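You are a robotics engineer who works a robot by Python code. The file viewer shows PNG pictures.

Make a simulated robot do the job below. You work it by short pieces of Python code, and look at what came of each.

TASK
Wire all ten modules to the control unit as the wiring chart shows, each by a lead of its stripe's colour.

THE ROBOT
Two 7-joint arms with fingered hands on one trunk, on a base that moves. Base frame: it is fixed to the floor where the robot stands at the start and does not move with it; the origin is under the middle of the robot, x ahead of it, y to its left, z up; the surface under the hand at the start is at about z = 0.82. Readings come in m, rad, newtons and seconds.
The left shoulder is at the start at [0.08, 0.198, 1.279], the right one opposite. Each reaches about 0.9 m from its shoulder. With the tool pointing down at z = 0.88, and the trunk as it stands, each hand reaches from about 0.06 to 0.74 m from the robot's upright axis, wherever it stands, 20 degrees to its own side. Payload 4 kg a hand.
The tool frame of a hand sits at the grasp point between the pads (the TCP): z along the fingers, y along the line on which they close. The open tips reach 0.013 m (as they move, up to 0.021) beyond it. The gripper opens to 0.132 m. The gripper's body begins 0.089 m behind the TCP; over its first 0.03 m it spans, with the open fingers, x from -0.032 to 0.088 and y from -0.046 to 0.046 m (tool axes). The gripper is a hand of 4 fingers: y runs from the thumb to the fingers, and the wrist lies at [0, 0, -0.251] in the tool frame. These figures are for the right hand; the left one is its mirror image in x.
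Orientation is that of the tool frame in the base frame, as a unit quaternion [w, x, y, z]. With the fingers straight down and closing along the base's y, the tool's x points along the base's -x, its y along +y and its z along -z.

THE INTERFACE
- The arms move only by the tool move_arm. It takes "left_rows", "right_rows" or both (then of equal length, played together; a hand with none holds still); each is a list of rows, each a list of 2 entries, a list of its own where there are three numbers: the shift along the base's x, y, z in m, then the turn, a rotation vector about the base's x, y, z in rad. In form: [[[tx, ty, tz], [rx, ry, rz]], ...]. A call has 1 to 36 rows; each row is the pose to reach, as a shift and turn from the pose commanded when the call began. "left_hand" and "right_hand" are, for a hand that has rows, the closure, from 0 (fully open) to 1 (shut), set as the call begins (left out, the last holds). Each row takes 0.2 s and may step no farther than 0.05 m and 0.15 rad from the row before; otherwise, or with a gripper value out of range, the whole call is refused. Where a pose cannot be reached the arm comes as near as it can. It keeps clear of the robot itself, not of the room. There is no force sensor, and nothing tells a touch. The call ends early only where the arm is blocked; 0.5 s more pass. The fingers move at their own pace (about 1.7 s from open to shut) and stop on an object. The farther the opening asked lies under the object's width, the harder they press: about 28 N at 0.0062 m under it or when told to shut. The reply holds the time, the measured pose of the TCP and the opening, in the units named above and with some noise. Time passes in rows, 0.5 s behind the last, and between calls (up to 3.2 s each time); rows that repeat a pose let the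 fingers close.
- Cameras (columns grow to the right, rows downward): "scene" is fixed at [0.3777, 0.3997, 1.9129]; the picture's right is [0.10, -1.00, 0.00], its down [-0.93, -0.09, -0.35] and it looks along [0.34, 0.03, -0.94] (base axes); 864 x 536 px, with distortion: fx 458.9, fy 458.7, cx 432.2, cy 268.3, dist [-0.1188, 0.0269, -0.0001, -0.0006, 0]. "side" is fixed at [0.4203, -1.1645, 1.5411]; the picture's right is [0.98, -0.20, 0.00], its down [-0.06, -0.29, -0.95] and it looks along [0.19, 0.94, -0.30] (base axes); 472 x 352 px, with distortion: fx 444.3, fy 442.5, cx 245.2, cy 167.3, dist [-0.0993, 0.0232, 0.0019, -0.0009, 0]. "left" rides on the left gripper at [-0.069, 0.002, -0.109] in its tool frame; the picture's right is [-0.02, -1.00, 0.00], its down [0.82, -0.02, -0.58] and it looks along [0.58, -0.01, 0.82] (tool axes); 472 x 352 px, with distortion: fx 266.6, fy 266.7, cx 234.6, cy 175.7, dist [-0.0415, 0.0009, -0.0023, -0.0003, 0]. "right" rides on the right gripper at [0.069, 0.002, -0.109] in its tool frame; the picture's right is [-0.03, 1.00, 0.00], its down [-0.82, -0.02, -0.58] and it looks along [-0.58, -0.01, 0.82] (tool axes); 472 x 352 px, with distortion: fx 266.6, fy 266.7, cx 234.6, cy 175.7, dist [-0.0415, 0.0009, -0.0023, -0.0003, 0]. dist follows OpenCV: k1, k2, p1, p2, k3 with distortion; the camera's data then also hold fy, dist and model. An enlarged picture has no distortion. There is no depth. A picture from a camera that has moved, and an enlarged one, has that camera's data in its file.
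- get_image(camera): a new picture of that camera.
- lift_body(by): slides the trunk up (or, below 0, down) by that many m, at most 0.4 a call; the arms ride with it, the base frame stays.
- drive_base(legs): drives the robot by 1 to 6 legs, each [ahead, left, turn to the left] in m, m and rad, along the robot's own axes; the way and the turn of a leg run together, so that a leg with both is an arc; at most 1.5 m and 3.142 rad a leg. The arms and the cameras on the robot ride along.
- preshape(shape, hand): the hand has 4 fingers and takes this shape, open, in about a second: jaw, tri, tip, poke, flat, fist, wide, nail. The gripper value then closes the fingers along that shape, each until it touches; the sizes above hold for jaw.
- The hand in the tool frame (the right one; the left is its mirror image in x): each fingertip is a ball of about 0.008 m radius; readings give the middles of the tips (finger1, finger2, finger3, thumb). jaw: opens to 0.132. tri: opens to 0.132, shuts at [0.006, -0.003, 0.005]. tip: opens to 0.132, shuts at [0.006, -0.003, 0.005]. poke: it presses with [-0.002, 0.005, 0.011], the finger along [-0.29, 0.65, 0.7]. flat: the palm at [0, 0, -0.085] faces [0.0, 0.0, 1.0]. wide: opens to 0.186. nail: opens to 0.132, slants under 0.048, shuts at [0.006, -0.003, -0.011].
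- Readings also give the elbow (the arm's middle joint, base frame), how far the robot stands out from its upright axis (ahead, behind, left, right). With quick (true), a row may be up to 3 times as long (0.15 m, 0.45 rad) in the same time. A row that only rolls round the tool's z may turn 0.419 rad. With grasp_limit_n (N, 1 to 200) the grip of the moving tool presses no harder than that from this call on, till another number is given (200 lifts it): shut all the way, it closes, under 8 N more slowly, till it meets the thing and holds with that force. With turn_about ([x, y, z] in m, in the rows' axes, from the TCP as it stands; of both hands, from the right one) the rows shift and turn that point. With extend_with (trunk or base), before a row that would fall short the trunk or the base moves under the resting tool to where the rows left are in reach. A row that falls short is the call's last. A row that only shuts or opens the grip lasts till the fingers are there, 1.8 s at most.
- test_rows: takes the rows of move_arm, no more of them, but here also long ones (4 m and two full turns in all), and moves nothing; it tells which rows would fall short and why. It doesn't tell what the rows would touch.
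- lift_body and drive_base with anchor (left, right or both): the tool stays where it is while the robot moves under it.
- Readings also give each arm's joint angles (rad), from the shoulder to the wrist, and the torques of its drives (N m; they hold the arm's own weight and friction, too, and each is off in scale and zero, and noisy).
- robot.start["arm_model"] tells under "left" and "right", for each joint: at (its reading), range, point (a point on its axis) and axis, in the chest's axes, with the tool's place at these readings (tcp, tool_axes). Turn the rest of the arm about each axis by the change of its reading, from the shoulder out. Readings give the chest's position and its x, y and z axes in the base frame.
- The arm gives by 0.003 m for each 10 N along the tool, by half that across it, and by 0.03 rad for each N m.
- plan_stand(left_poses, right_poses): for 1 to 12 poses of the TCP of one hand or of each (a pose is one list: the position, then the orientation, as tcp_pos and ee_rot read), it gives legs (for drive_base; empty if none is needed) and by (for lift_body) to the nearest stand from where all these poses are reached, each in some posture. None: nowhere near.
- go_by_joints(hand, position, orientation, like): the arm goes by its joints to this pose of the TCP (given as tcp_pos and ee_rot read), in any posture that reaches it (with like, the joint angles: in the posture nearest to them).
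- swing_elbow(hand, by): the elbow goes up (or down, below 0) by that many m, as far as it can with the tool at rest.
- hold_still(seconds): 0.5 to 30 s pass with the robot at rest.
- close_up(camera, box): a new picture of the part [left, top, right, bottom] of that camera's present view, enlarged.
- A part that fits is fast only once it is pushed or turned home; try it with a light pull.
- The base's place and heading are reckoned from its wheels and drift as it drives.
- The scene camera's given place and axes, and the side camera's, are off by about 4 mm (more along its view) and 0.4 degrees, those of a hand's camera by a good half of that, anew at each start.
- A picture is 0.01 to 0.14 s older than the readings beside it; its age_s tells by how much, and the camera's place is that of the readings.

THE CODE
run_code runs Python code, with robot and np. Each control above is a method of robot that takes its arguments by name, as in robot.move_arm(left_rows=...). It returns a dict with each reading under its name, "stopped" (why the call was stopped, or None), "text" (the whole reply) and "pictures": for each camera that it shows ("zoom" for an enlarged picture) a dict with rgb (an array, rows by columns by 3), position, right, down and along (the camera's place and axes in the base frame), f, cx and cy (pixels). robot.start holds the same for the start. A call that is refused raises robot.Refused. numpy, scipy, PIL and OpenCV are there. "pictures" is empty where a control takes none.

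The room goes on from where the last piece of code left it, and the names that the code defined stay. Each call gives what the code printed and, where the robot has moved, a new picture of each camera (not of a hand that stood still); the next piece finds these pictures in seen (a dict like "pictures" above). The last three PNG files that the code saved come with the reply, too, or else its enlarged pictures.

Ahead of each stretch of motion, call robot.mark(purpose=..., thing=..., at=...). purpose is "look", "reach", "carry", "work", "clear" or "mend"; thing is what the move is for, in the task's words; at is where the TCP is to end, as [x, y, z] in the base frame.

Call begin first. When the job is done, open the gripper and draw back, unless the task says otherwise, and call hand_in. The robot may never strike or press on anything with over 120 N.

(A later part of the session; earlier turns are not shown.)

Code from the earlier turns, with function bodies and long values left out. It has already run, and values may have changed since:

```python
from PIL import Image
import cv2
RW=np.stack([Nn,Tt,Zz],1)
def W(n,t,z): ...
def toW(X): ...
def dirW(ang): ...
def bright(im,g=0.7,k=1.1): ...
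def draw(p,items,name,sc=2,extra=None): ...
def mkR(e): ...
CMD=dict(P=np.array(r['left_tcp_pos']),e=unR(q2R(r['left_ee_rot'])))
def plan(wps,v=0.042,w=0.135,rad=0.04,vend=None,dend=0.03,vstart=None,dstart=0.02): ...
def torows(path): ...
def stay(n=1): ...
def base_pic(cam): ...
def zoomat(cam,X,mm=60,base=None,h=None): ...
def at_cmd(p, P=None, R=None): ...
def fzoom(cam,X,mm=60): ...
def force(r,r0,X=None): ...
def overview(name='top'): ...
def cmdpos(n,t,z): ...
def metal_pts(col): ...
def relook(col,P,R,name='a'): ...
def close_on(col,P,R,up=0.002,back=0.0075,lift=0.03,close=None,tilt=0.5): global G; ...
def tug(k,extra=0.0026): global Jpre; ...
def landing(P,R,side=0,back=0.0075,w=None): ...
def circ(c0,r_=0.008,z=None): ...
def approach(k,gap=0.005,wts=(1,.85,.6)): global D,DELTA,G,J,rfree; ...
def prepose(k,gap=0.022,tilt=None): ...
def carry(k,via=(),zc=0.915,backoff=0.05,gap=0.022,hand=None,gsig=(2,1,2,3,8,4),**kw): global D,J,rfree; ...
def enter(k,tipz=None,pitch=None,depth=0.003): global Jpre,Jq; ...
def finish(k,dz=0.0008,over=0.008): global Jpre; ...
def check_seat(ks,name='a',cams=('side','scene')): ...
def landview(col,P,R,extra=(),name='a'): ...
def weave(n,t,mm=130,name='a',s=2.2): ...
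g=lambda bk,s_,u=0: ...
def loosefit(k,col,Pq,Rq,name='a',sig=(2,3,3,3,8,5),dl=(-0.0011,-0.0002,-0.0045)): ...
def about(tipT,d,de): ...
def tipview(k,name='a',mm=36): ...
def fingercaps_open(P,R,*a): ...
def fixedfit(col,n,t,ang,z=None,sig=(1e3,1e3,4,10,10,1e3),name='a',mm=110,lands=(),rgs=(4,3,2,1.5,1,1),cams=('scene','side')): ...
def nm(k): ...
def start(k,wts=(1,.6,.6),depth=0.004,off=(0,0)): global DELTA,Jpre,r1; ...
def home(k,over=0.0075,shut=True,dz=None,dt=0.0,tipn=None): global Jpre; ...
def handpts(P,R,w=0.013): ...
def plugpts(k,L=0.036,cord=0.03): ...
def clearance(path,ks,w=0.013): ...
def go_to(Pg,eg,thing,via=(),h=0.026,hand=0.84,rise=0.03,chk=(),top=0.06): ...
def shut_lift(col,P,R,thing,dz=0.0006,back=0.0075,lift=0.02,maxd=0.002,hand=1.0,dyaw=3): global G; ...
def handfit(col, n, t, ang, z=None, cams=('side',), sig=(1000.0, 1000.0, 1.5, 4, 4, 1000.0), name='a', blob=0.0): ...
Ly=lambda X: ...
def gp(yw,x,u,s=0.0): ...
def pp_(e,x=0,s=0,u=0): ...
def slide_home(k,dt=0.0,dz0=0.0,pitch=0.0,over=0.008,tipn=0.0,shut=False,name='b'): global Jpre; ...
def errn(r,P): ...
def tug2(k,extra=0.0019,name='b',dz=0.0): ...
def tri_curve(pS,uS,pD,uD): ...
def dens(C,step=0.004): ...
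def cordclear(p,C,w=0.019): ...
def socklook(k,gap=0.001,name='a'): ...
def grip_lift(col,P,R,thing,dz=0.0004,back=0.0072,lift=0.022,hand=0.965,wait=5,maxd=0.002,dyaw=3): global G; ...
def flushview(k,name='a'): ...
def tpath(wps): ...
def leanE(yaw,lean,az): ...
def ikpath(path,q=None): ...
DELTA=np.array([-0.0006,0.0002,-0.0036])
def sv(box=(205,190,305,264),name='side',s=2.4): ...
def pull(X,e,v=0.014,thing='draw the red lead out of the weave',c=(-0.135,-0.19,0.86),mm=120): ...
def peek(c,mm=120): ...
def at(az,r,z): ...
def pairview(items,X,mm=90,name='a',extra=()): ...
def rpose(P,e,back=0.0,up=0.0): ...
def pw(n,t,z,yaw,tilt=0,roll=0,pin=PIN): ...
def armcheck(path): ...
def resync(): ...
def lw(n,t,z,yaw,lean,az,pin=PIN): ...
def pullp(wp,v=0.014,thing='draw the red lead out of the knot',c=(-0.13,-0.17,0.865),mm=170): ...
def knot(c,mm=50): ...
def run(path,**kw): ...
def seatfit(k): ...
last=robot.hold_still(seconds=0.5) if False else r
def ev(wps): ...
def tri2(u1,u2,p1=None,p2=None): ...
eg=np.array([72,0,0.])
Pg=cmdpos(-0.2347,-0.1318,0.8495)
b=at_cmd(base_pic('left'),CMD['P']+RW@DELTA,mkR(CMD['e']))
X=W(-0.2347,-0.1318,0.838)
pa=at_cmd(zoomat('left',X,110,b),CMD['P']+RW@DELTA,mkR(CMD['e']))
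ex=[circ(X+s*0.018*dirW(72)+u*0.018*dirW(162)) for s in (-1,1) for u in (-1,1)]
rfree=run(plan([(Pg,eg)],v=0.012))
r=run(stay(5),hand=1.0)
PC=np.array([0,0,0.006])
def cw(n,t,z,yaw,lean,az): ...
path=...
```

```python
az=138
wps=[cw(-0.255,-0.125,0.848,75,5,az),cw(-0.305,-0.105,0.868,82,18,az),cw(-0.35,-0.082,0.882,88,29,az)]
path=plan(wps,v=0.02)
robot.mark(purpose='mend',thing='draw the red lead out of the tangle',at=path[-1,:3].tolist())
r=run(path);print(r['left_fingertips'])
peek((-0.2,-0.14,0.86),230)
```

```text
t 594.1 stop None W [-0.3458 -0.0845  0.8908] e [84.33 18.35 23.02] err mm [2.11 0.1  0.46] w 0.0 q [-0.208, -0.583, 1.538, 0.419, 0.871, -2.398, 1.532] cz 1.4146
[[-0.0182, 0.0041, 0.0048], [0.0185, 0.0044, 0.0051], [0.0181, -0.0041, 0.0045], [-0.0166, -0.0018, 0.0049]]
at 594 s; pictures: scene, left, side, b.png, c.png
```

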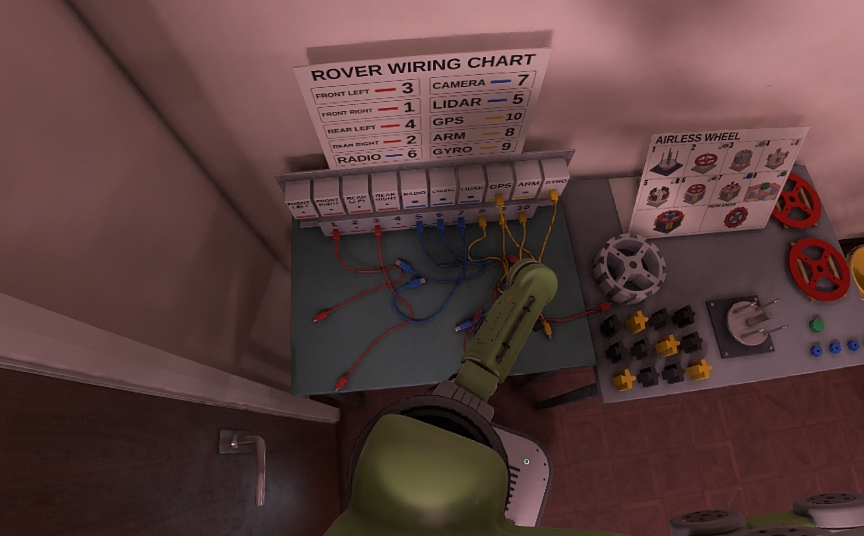

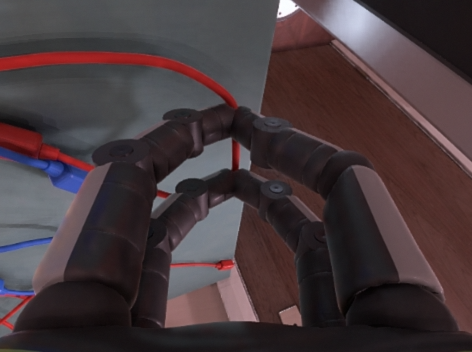

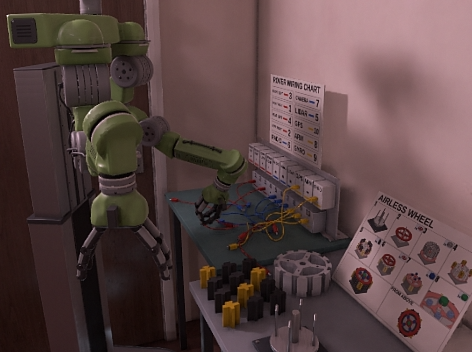

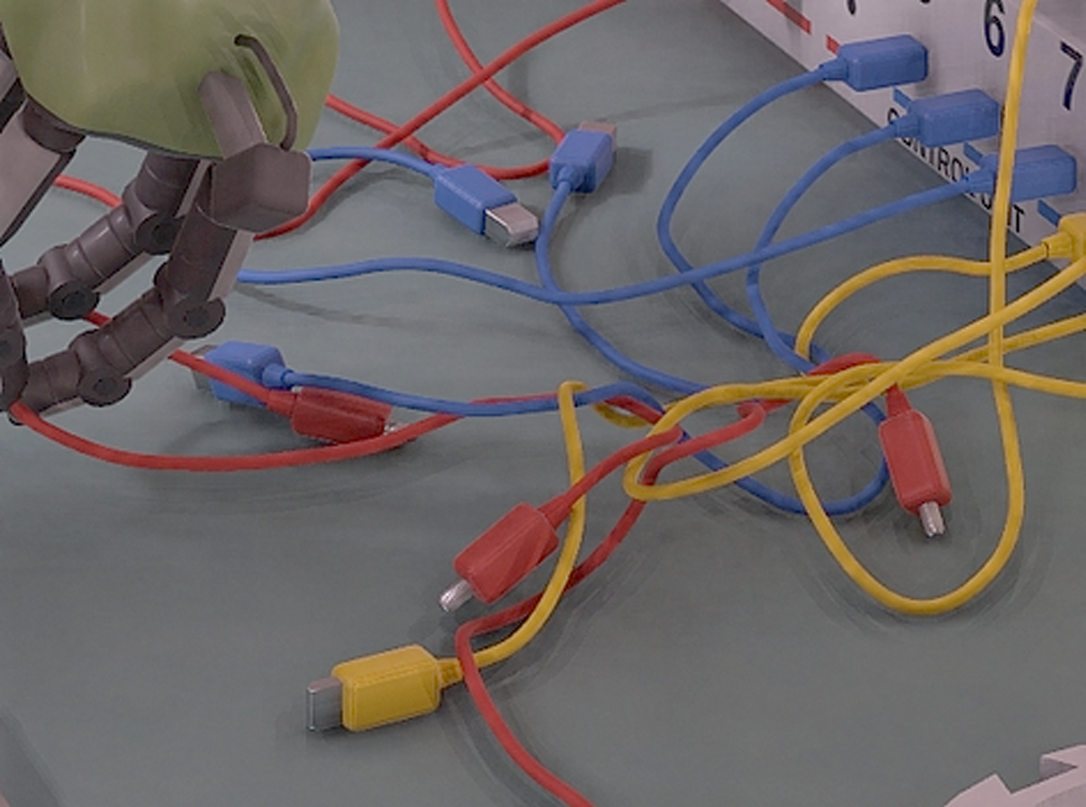

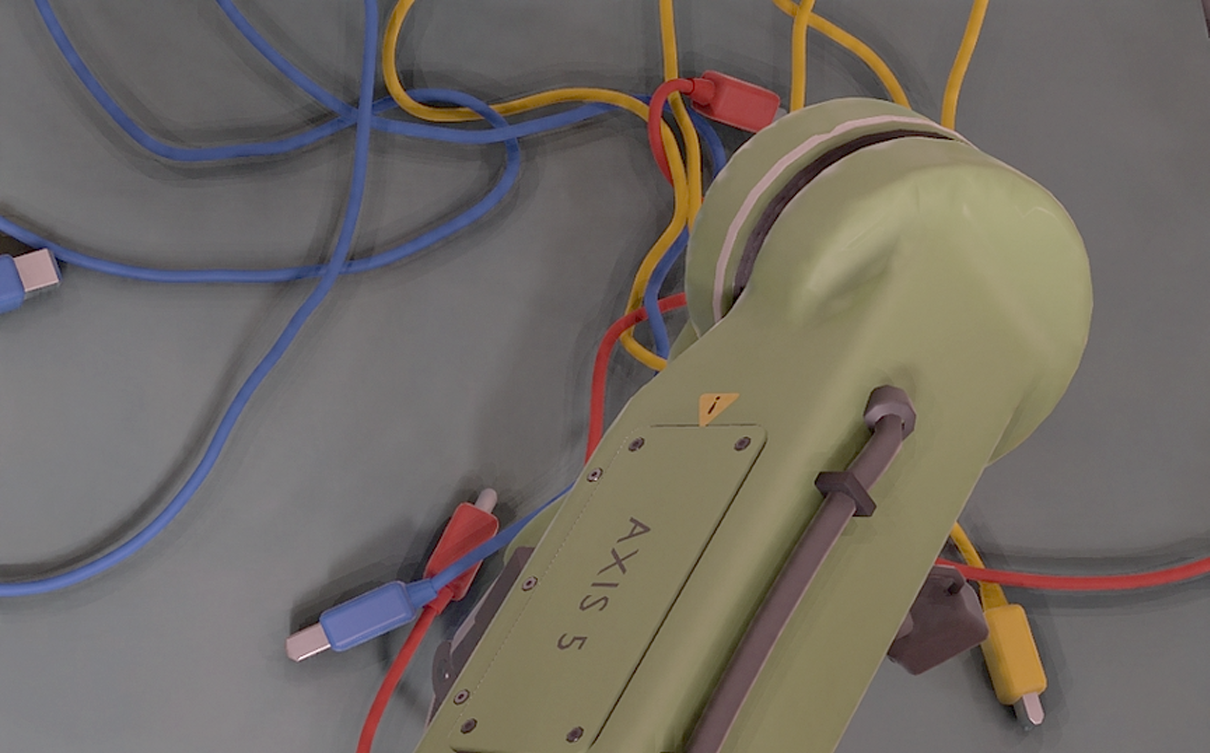

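```python
r0=last
path=plan([cw(-0.435,-0.04,0.885,95,42,138)],v=0.015)
robot.mark(purpose='mend',thing='draw the red lead out of the tangle',at=path[-1,:3].tolist())
r=run(path);print(r['left_fingertips'],force(r,r0))
peek((-0.22,-0.14,0.86),230)
```

```text
t 596.2 stop None W [-0.43   -0.043   0.8926] e [86.3  29.49 31.63] err mm [2.1  0.43 0.05] w 0.0 q [-0.284, -0.763, 1.651, 0.351, 1.052, -2.592, 1.874] cz 1.4128
[[-0.0182, 0.0041, 0.0048], [0.0185, 0.0044, 0.0051], [0.0172, -0.0041, 0.0056], [-0.0166, -0.0018, 0.0049]] (array([ 0.3,  1.3, -7.4]), 5.0)
at 597 s; pictures: scene, left, side, b.png, c.png
```

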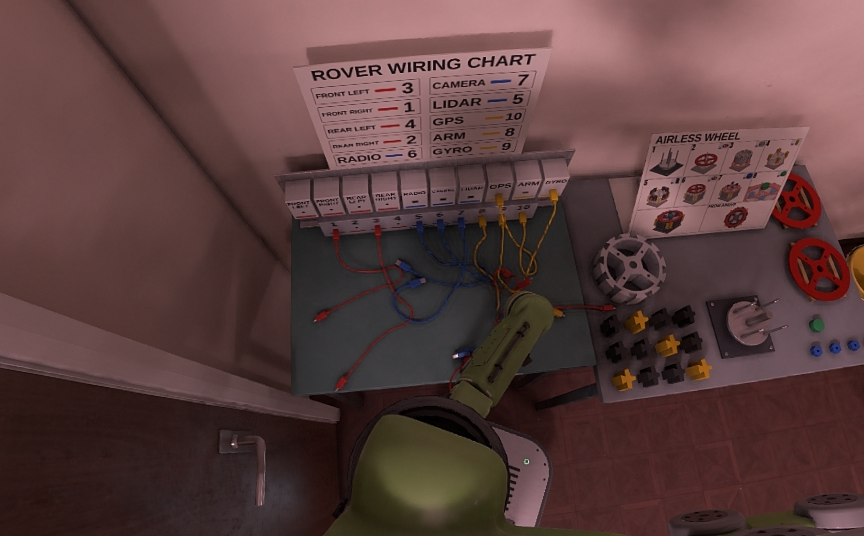

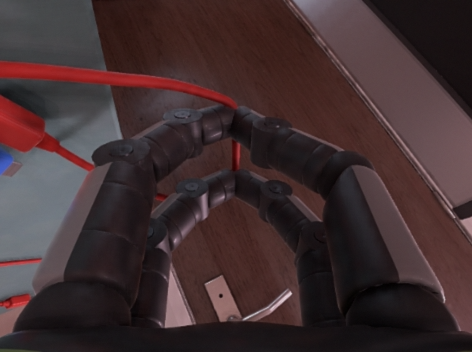

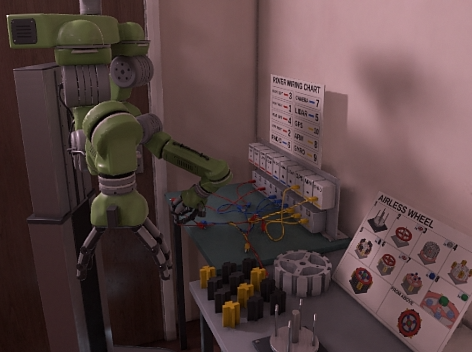

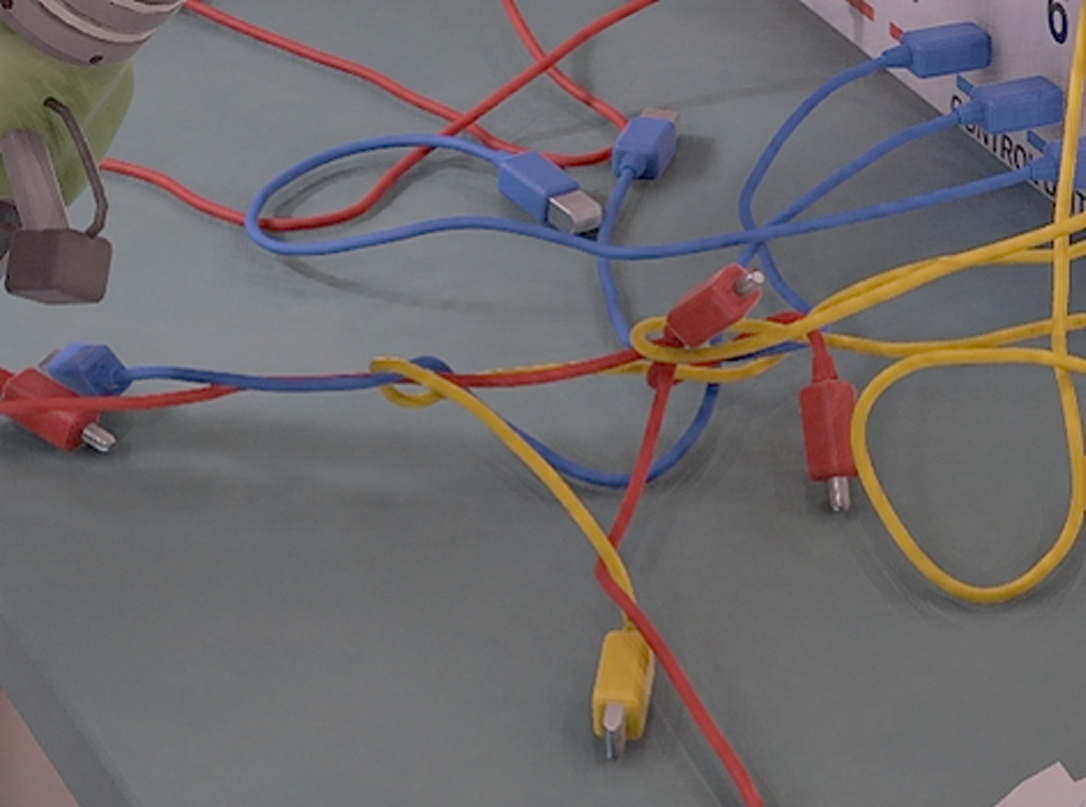

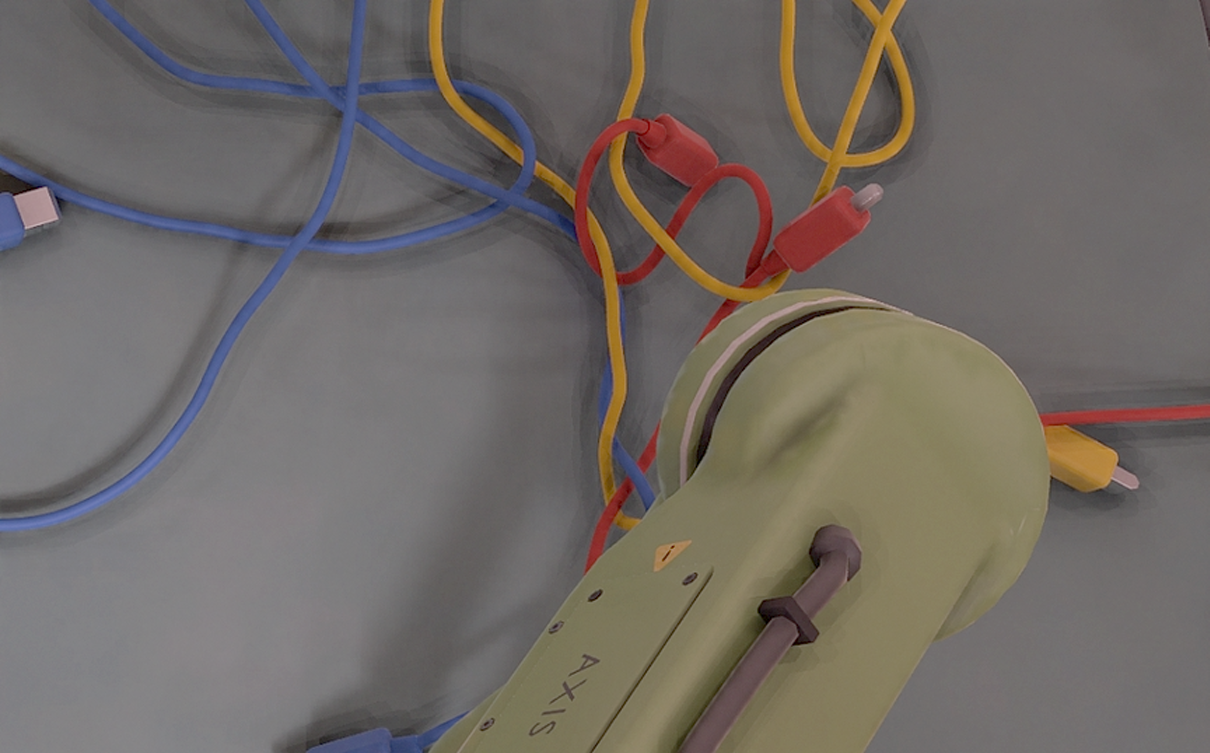

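```python
knot((-0.19,-0.185,0.885),50)
b=fzoom('side',W(-0.30,-0.12,0.875),90);Image.fromarray(cv2.resize(bright(b['rgb'],.55),None,fx=2.4,fy=2.4,interpolation=cv2.INTER_CUBIC)).save('a.png')
```

```text
at 597 s; pictures: b.png, c.png, a.png
```

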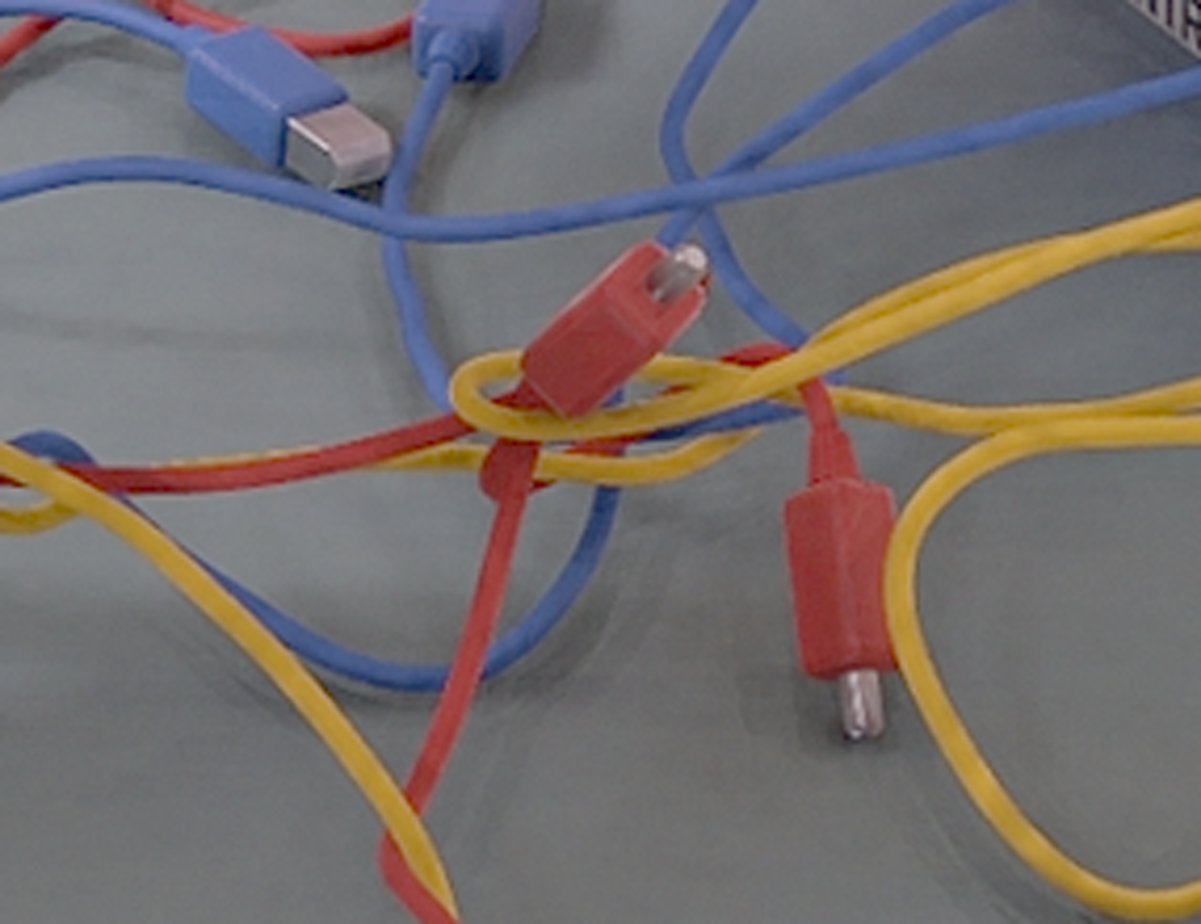

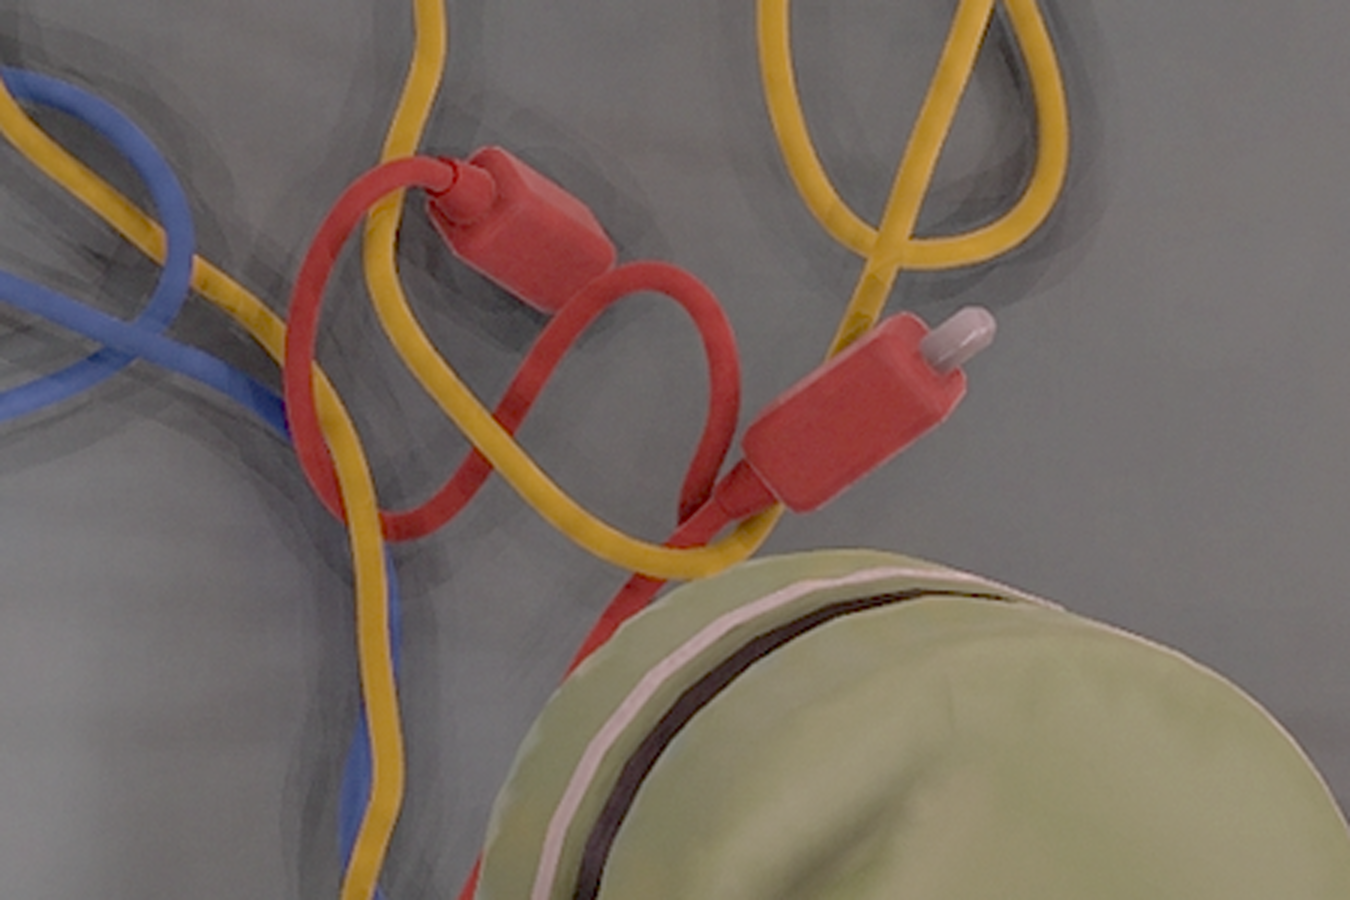

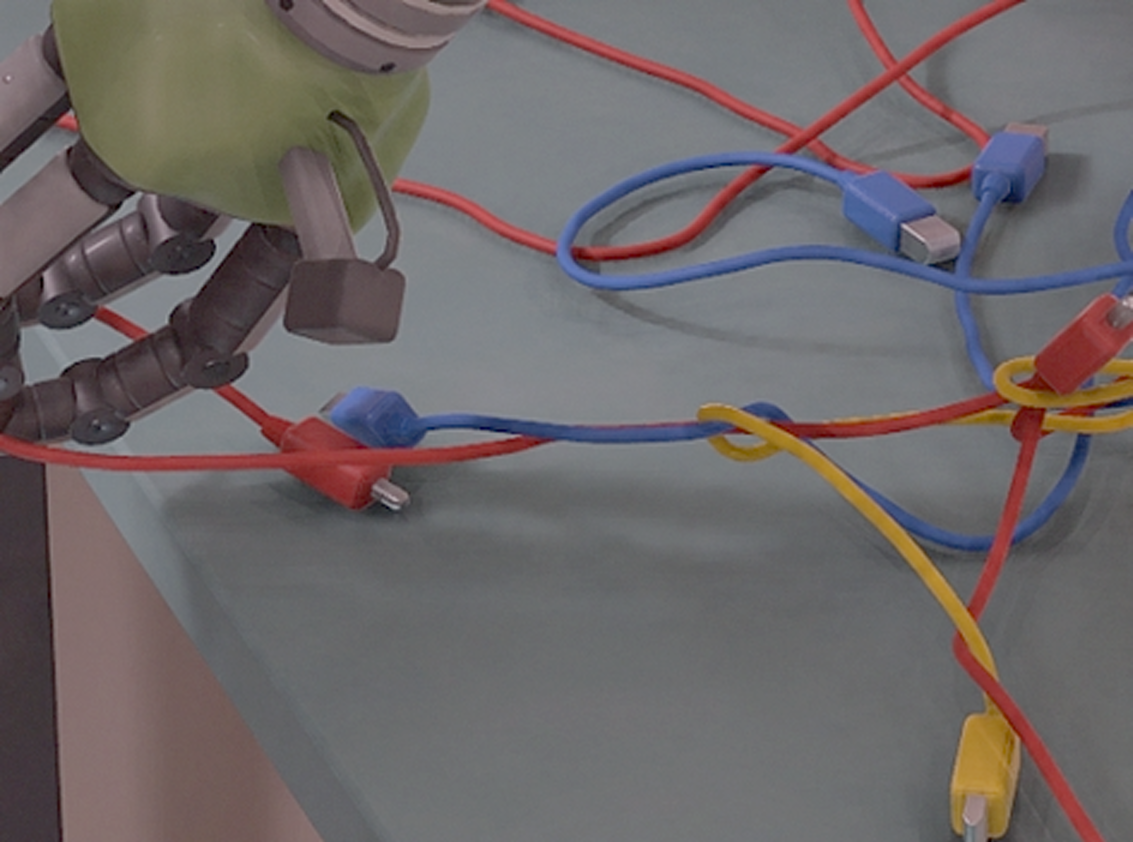

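```python
r0=last
wps=[cw(-0.465,-0.12,0.872,98,34,140),cw(-0.485,-0.205,0.86,100,24,145)]
path=plan(wps,v=0.025);A=armcheck(path);print(A[:,0].round(3),A[:,1].round(3))
robot.mark(purpose='mend',thing='draw the red lead out of the tangle',at=path[-1,:3].tolist())
r=run(path);print(r['left_fingertips'])
peek((-0.25,-0.18,0.87),260)
```

```text
[-0.033 -0.031 -0.028 -0.024 -0.019 -0.013 -0.006 -0.     0.004  0.006] [0.229 0.233 0.239 0.245 0.249 0.253 0.255 0.256 0.256 0.256]
t 598.8 stop None W [-0.4817 -0.206   0.8694] e [97.49 17.14 17.42] err mm [1.37 1.11 0.82] w 0.0 q [-0.707, -0.609, 1.529, 0.422, 0.935, -2.11, 2.047] cz 1.4128
[[-0.0182, 0.0041, 0.0048], [0.0185, 0.0044, 0.0051], [0.0174, -0.0038, 0.0051], [-0.0166, -0.0018, 0.0049]]
at 599 s; pictures: scene, left, side, b.png, c.png
```

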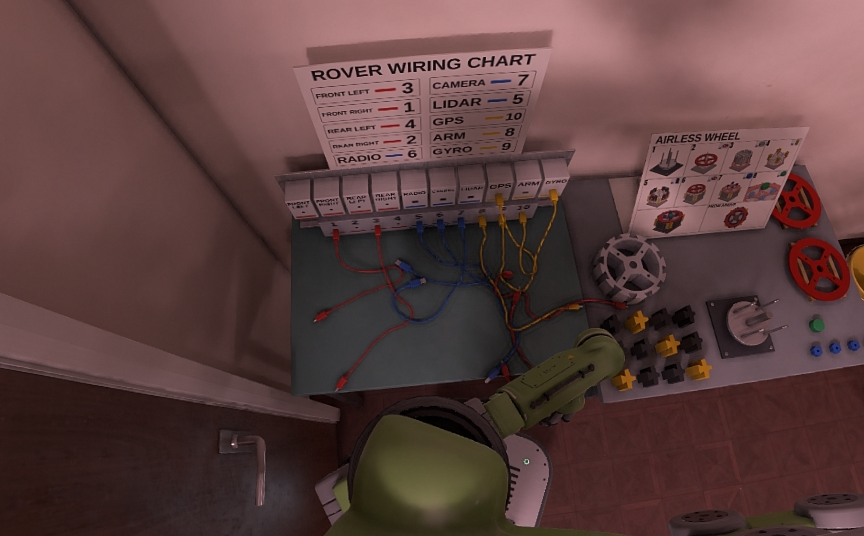

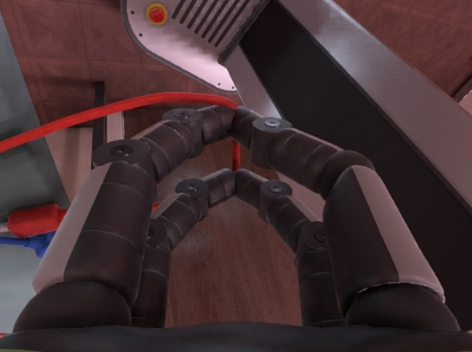

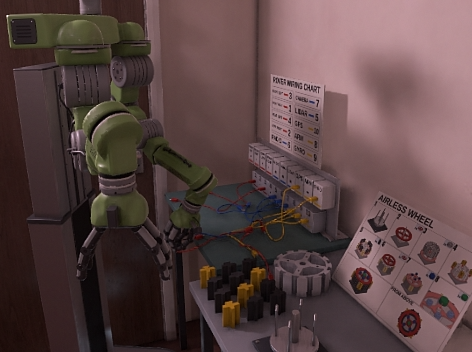

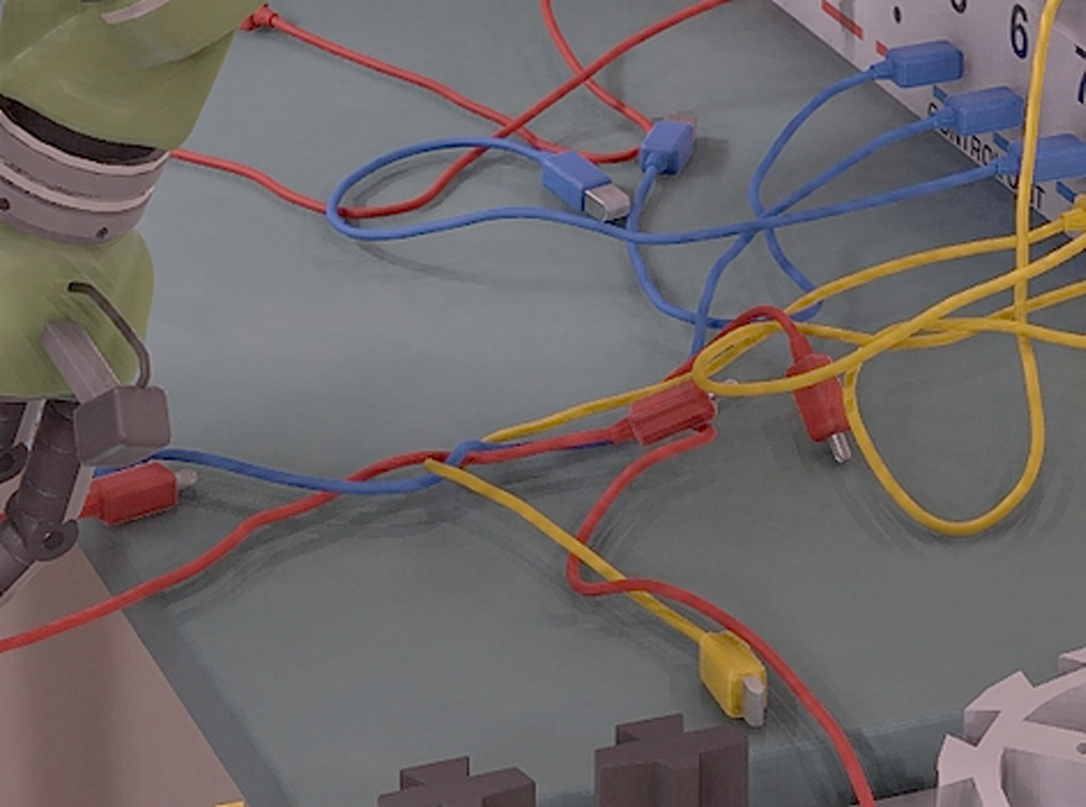

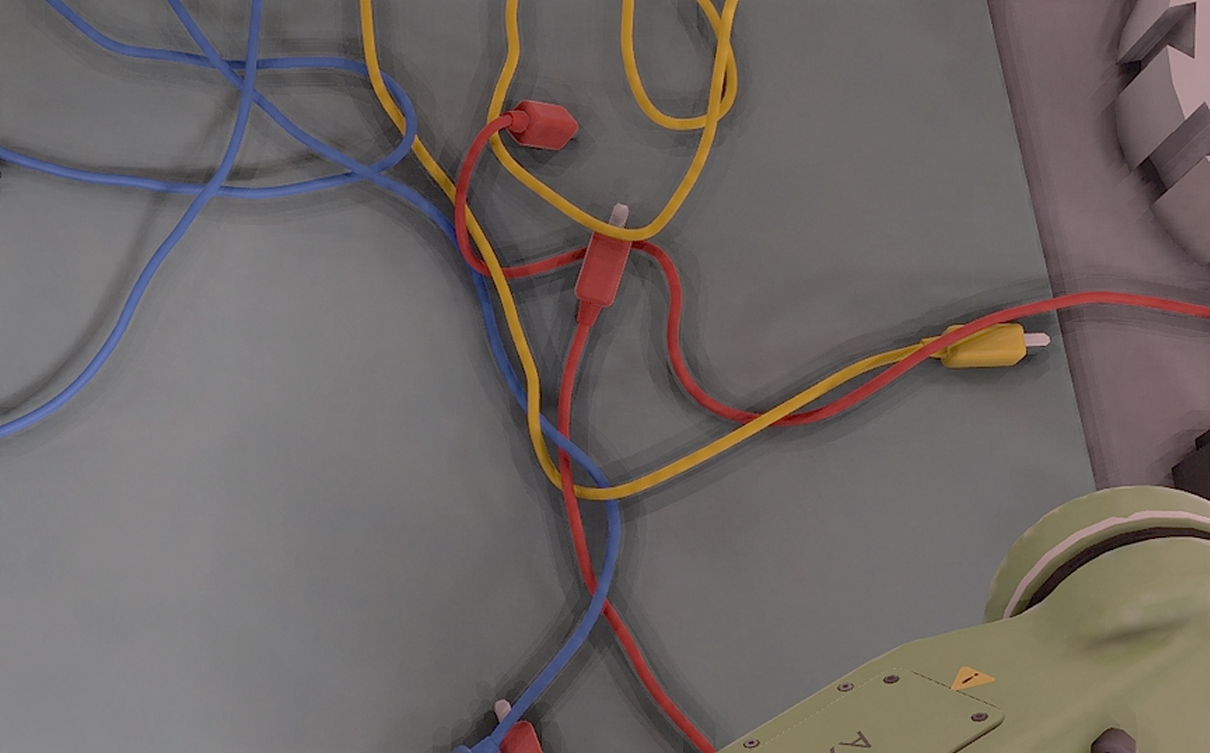

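```python
r0=last
path=plan([cw(-0.585,-0.21,0.865,100,30,160)],v=0.014);A=armcheck(path);print(A[-1].round(3))
robot.mark(purpose='mend',thing='draw the red lead out of the tangle',at=path[-1,:3].tolist())
r=run(path);print(r['left_fingertips'],force(r,r0))
peek((-0.29,-0.18,0.865),220)
```

```text
[ 0.003  0.284 -0.122]
t 601.2 stop None W [-0.5796 -0.2108  0.8732] e [96.59 14.32 26.29] err mm [ 2.71  0.89 -0.09] w 0.0 q [-0.876, -0.777, 1.597, 0.501, 1.08, -1.988, 2.115] cz 1.4097
[[-0.0178, 0.0061, 0.0052], [0.0185, 0.0044, 0.0051], [0.0174, -0.0038, 0.0051], [-0.0166, -0.0018, 0.0049]] (array([-5.9, -0.5, -0.4]), 2.3)
at 602 s; pictures: scene, left, side, b.png, c.png
```

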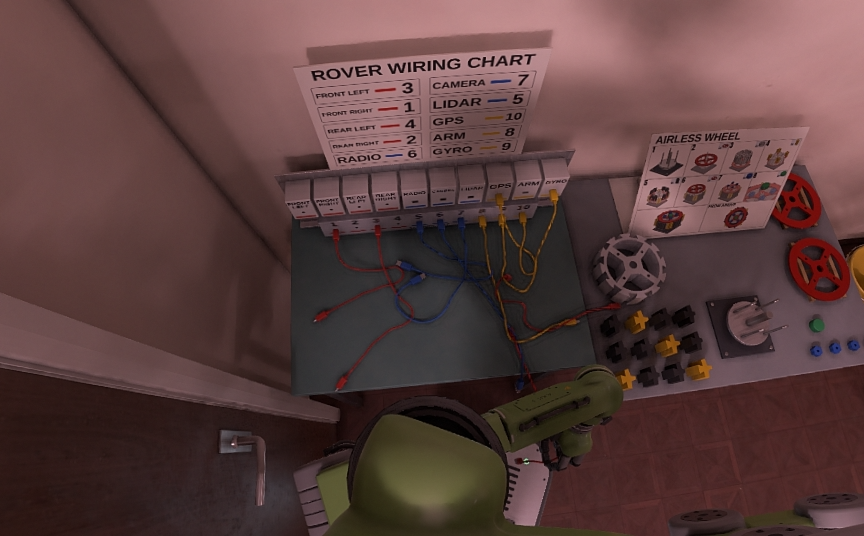

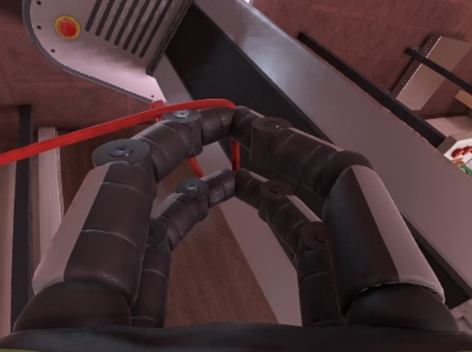

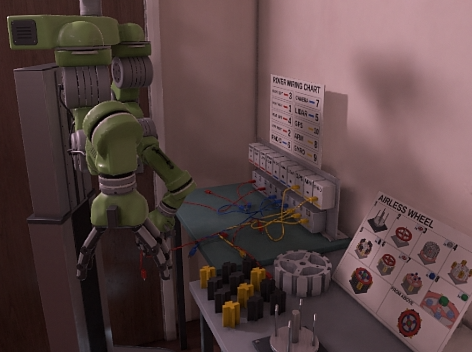

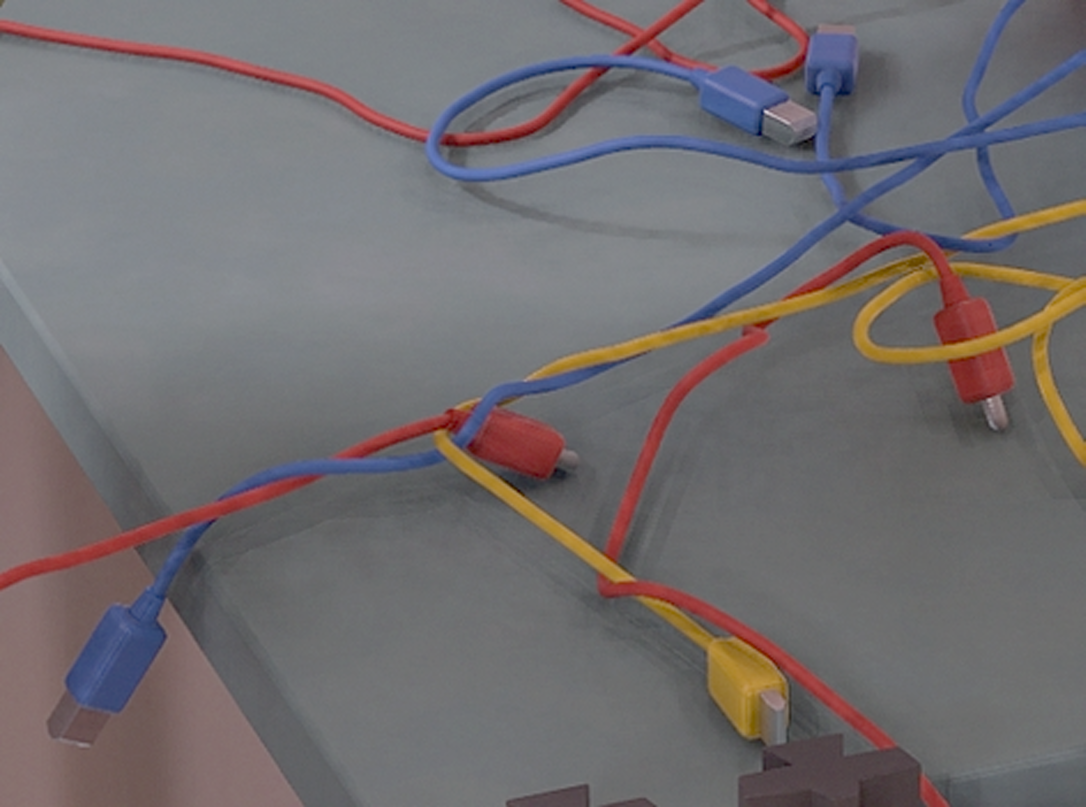

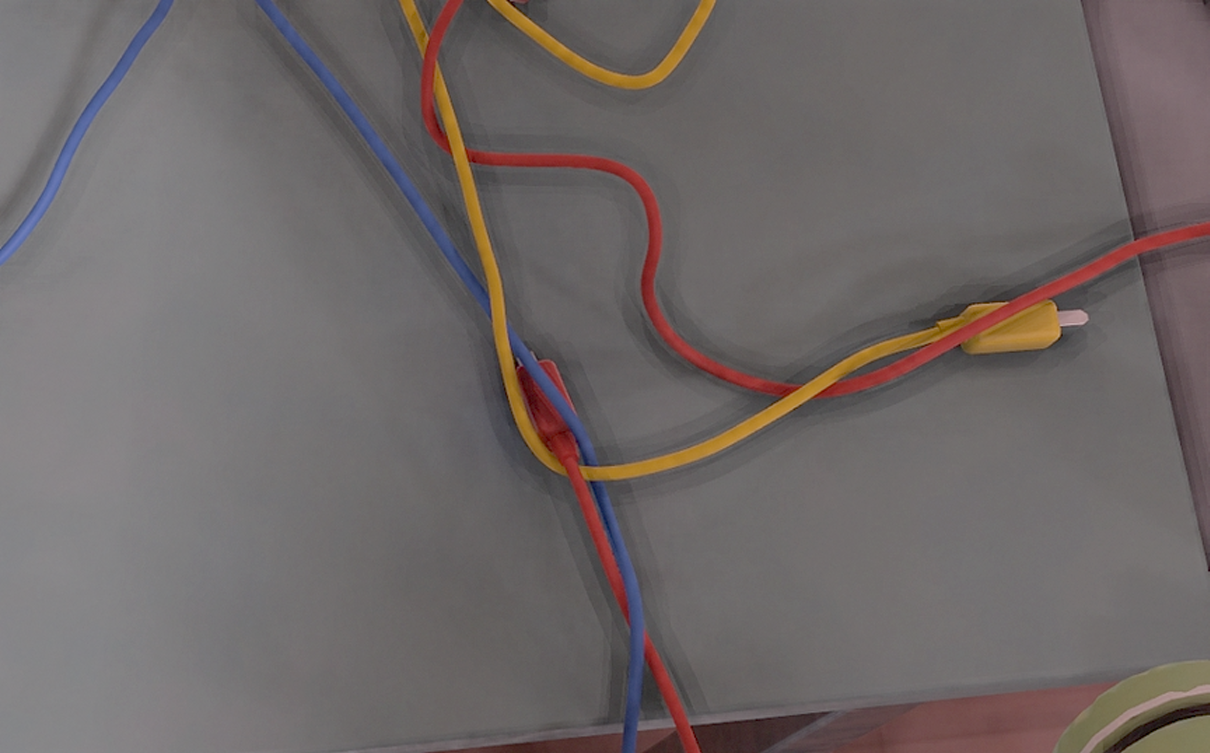

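```python
r0=last
path=plan([cw(-0.585,-0.2,0.94,100,33,165),cw(-0.625,-0.2,0.99,100,42,170)],v=0.014);A=armcheck(path);print(A[-1].round(3),max(e_ for q_,e_ in ikpath(path)))
robot.mark(purpose='mend',thing='draw the red lead out of the tangle',at=path[-1,:3].tolist())
r=run(path);print(r['left_fingertips'],force(r,r0))
peek((-0.31,-0.18,0.88),220)
```

```text
[-0.018  0.299 -0.092] 0.00012575552977520018
t 605.3 stop None W [-0.618  -0.1994  0.9991] e [95.27 13.45 39.94] err mm [3.17 2.   1.55] w 0.0 q [-0.829, -0.979, 1.613, 1.0, 1.663, -2.489, 2.583] cz 1.41
[[-0.0185, 0.0063, 0.0056], [0.0185, 0.0044, 0.0051], [0.0183, -0.0027, 0.0045], [-0.0182, -0.0013, 0.004]] (array([-4.8, -1.5, -0.2]), 3.0)
at 606 s; pictures: scene, left, side, b.png, c.png
```

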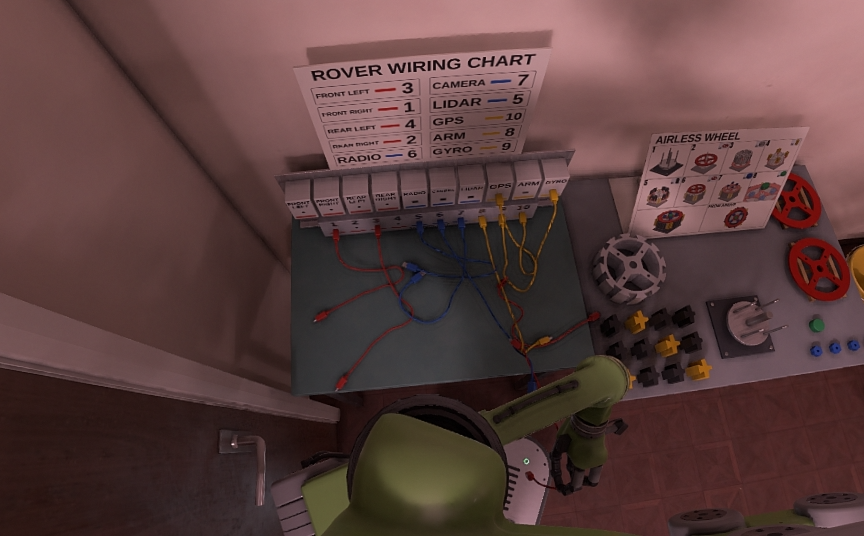

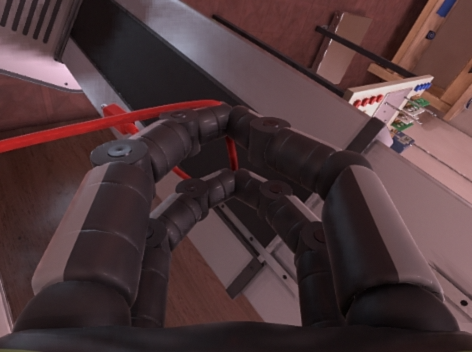

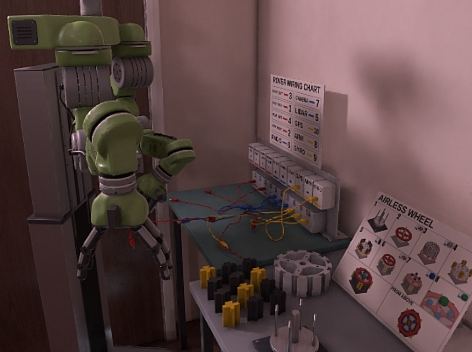

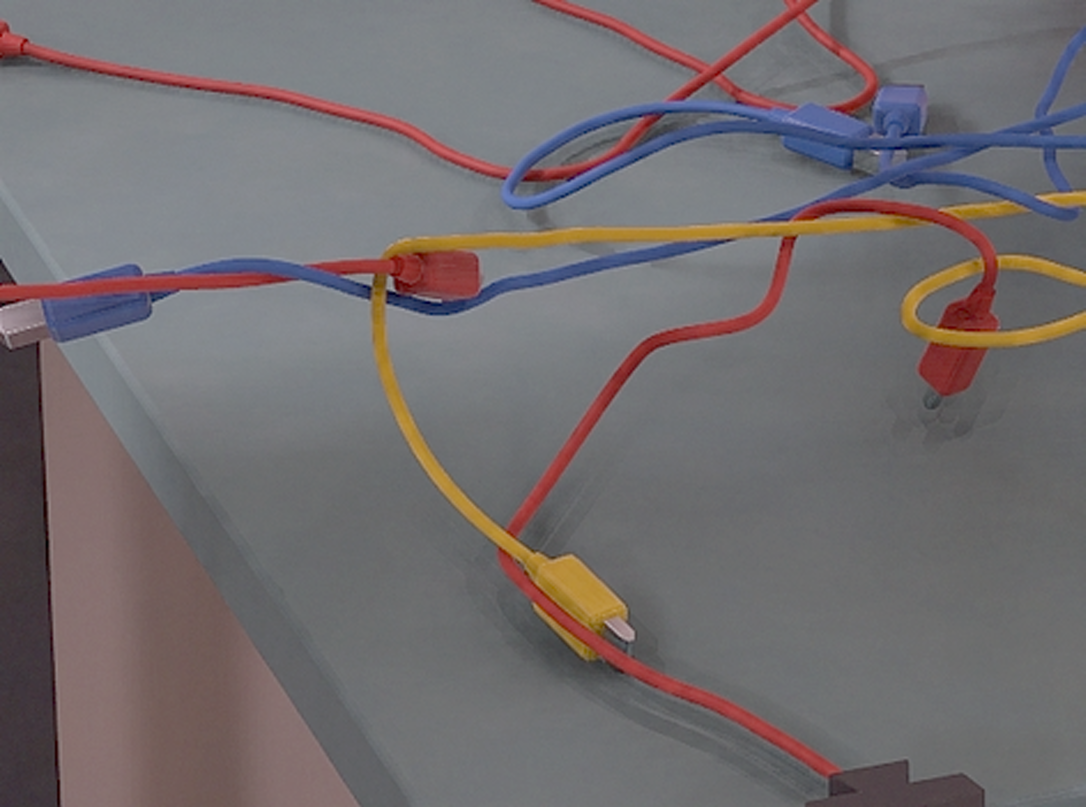

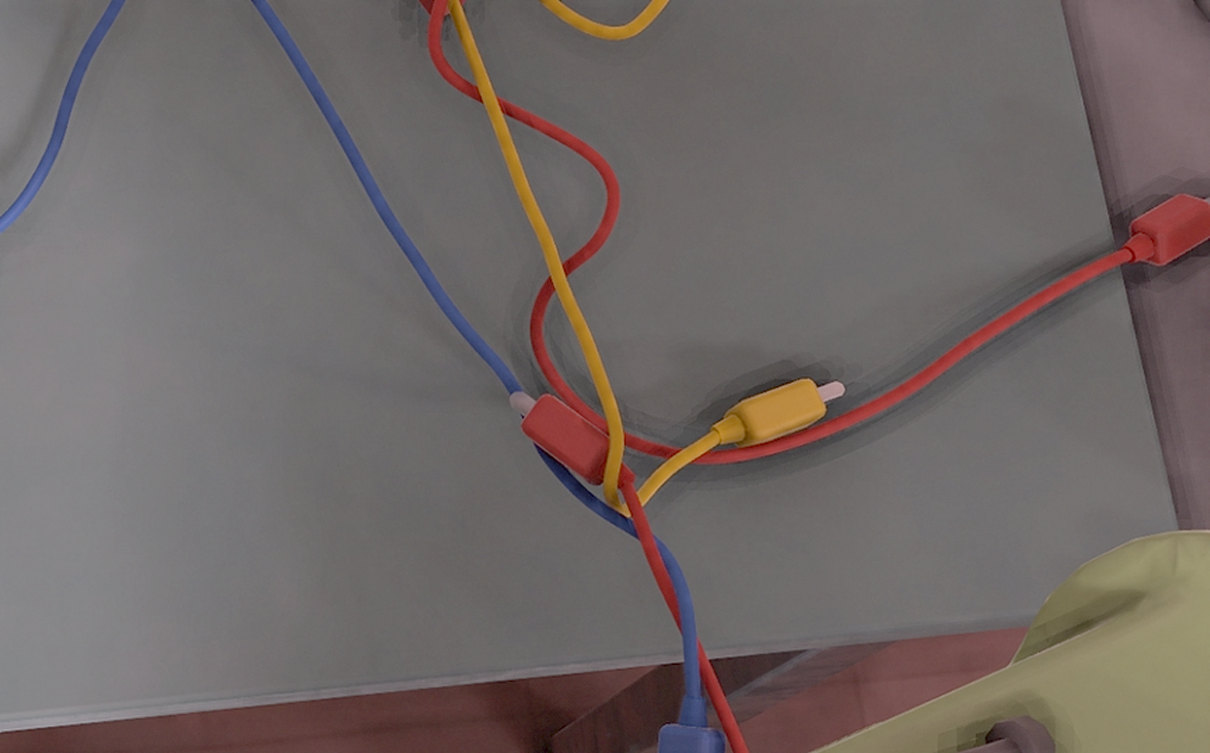

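```python
for via in ([cw(-0.47,-0.16,1.0,95,36,150),cw(-0.37,-0.03,0.99,90,38,140),cw(-0.33,0.07,0.93,85,33,140),cw(-0.325,0.08,0.868,85,28,140)],
            [cw(-0.47,-0.16,0.99,95,36,150),cw(-0.35,-0.05,0.98,90,38,130),cw(-0.315,0.04,0.93,85,33,125),cw(-0.31,0.05,0.868,85,28,125)]):
    path=plan(via,v=0.03,vend=0.015);A=armcheck(path);ik_=ikpath(path);print(len(path),A[:,0].round(3),A[:,1].round(3),max(e_ for q_,e_ in ik_),ik_[-1][0].round(2))
```

```text
22 [-0.018 -0.02  -0.023 -0.025 -0.027 -0.027 -0.025 -0.027 -0.032 -0.035 -0.035 -0.034 -0.039 -0.044 -0.046 -0.044 -0.035 -0.027 -0.023 -0.02  -0.019 -0.018] [0.297 0.294 0.289 0.281 0.275 0.268 0.259 0.25  0.242 0.233 0.223 0.213 0.204 0.195 0.185 0.176 0.17  0.169 0.168 0.168 0.168 0.168] 0.07019131219311185 [ 0.28 -0.63  1.1   1.08  0.79 -2.58  1.08]
21 [-0.018 -0.021 -0.023 -0.025 -0.026 -0.025 -0.022 -0.019 -0.013 -0.004  0.004 -0.001 -0.019 -0.032 -0.038 -0.032 -0.025 -0.021 -0.019 -0.017 -0.017] [0.297 0.294 0.288 0.28  0.273 0.265 0.255 0.245 0.235 0.224 0.217 0.213 0.21  0.204 0.197 0.19  0.187 0.186 0.185 0.185 0.184] 0.0561174237747292 [ 0.12 -0.6   1.06  1.1   0.72 -2.55  1.21]
at 606 s; pictures: none, as the robot has not moved
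```

```python
for via in ([cw(-0.47,-0.2,0.99,95,34,150),cw(-0.33,-0.14,0.97,90,30,140),cw(-0.31,-0.03,0.905,85,30,135),cw(-0.31,0.07,0.868,85,28,135)],
            [cw(-0.47,-0.2,0.99,95,34,150),cw(-0.32,-0.14,0.97,90,33,145),cw(-0.30,-0.03,0.905,85,32,145),cw(-0.305,0.07,0.868,85,30,145)],
            [cw(-0.47,-0.2,0.99,95,34,150),cw(-0.32,-0.14,0.97,90,33,145),cw(-0.30,-0.03,0.905,85,34,160),cw(-0.305,0.07,0.87,85,33,165)]):
    path=plan(via,v=0.03,vend=0.015);A=armcheck(path);ik_=ikpath(path);print(len(path),A[:,0].round(3),A[:,1].round(3),max(e_ for q_,e_ in ik_),ik_[-1][0].round(2))
    print(robot.test_rows(left_rows=torows(path))['text'].split('left fingertips')[0].strip()[:120])
```

```text
23 [-0.018 -0.019 -0.019 -0.018 -0.015 -0.009 -0.001  0.007  0.011  0.015  0.018  0.016  0.007 -0.001 -0.005 -0.008 -0.01  -0.01  -0.008 -0.006 -0.004 -0.003
 -0.003] [0.297 0.294 0.288 0.279 0.27  0.26  0.248 0.237 0.229 0.222 0.217 0.213 0.211 0.209 0.205 0.2   0.193 0.187 0.183 0.18  0.178 0.177 0.177] 0.027003757598350428 [ 0.23 -0.51  0.92  1.19  0.86 -2.69  1.2 ]
left hand would fall short: row 5, 6, 7, 8, 9, 10, 11, 12, 13, 14, 15, 16, 17 (row 5: joint 3, 6 at its end (1 is at the
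24 [-0.018 -0.019 -0.019 -0.018 -0.016 -0.011 -0.002  0.006  0.014  0.021  0.028  0.033  0.03   0.022  0.014  0.009  0.005  0.002  0.001  0.003  0.004  0.005
  0.006  0.006] [0.297 0.294 0.288 0.28  0.272 0.262 0.25  0.238 0.228 0.22  0.213 0.208 0.206 0.204 0.202 0.198 0.193 0.188 0.183 0.18  0.177 0.176 0.175 0.175] 0.026989185489487408 [ 0.28 -0.46  0.98  1.03  0.96 -2.75  1.22]
left hand would fall short: row 5, 6, 7, 8, 9, 10, 11, 12, 13, 14, 15, 16, 17, 18 (row 5: joint 3, 6 at its end (1 is at
24 [-0.018 -0.019 -0.019 -0.018 -0.016 -0.011 -0.002  0.006  0.014  0.021  0.028  0.033  0.03   0.023  0.017  0.015  0.014  0.013  0.012  0.014  0.015  0.017
  0.018  0.018] [0.297 0.294 0.288 0.28  0.272 0.262 0.25  0.238 0.228 0.22  0.213 0.208 0.205 0.202 0.198 0.193 0.188 0.183 0.178 0.175 0.173 0.172 0.171 0.171] 0.02699025539650759 [ 0.4  -0.39  1.08  0.8   1.15 -2.84  1.21]
left hand would fall short: row 5, 6, 7, 8, 9, 10, 11, 12, 13, 14, 15, 16, 17 (row 5: joint 3, 6 at its end (1 is at the
at 607 s; pictures: scene, side
```

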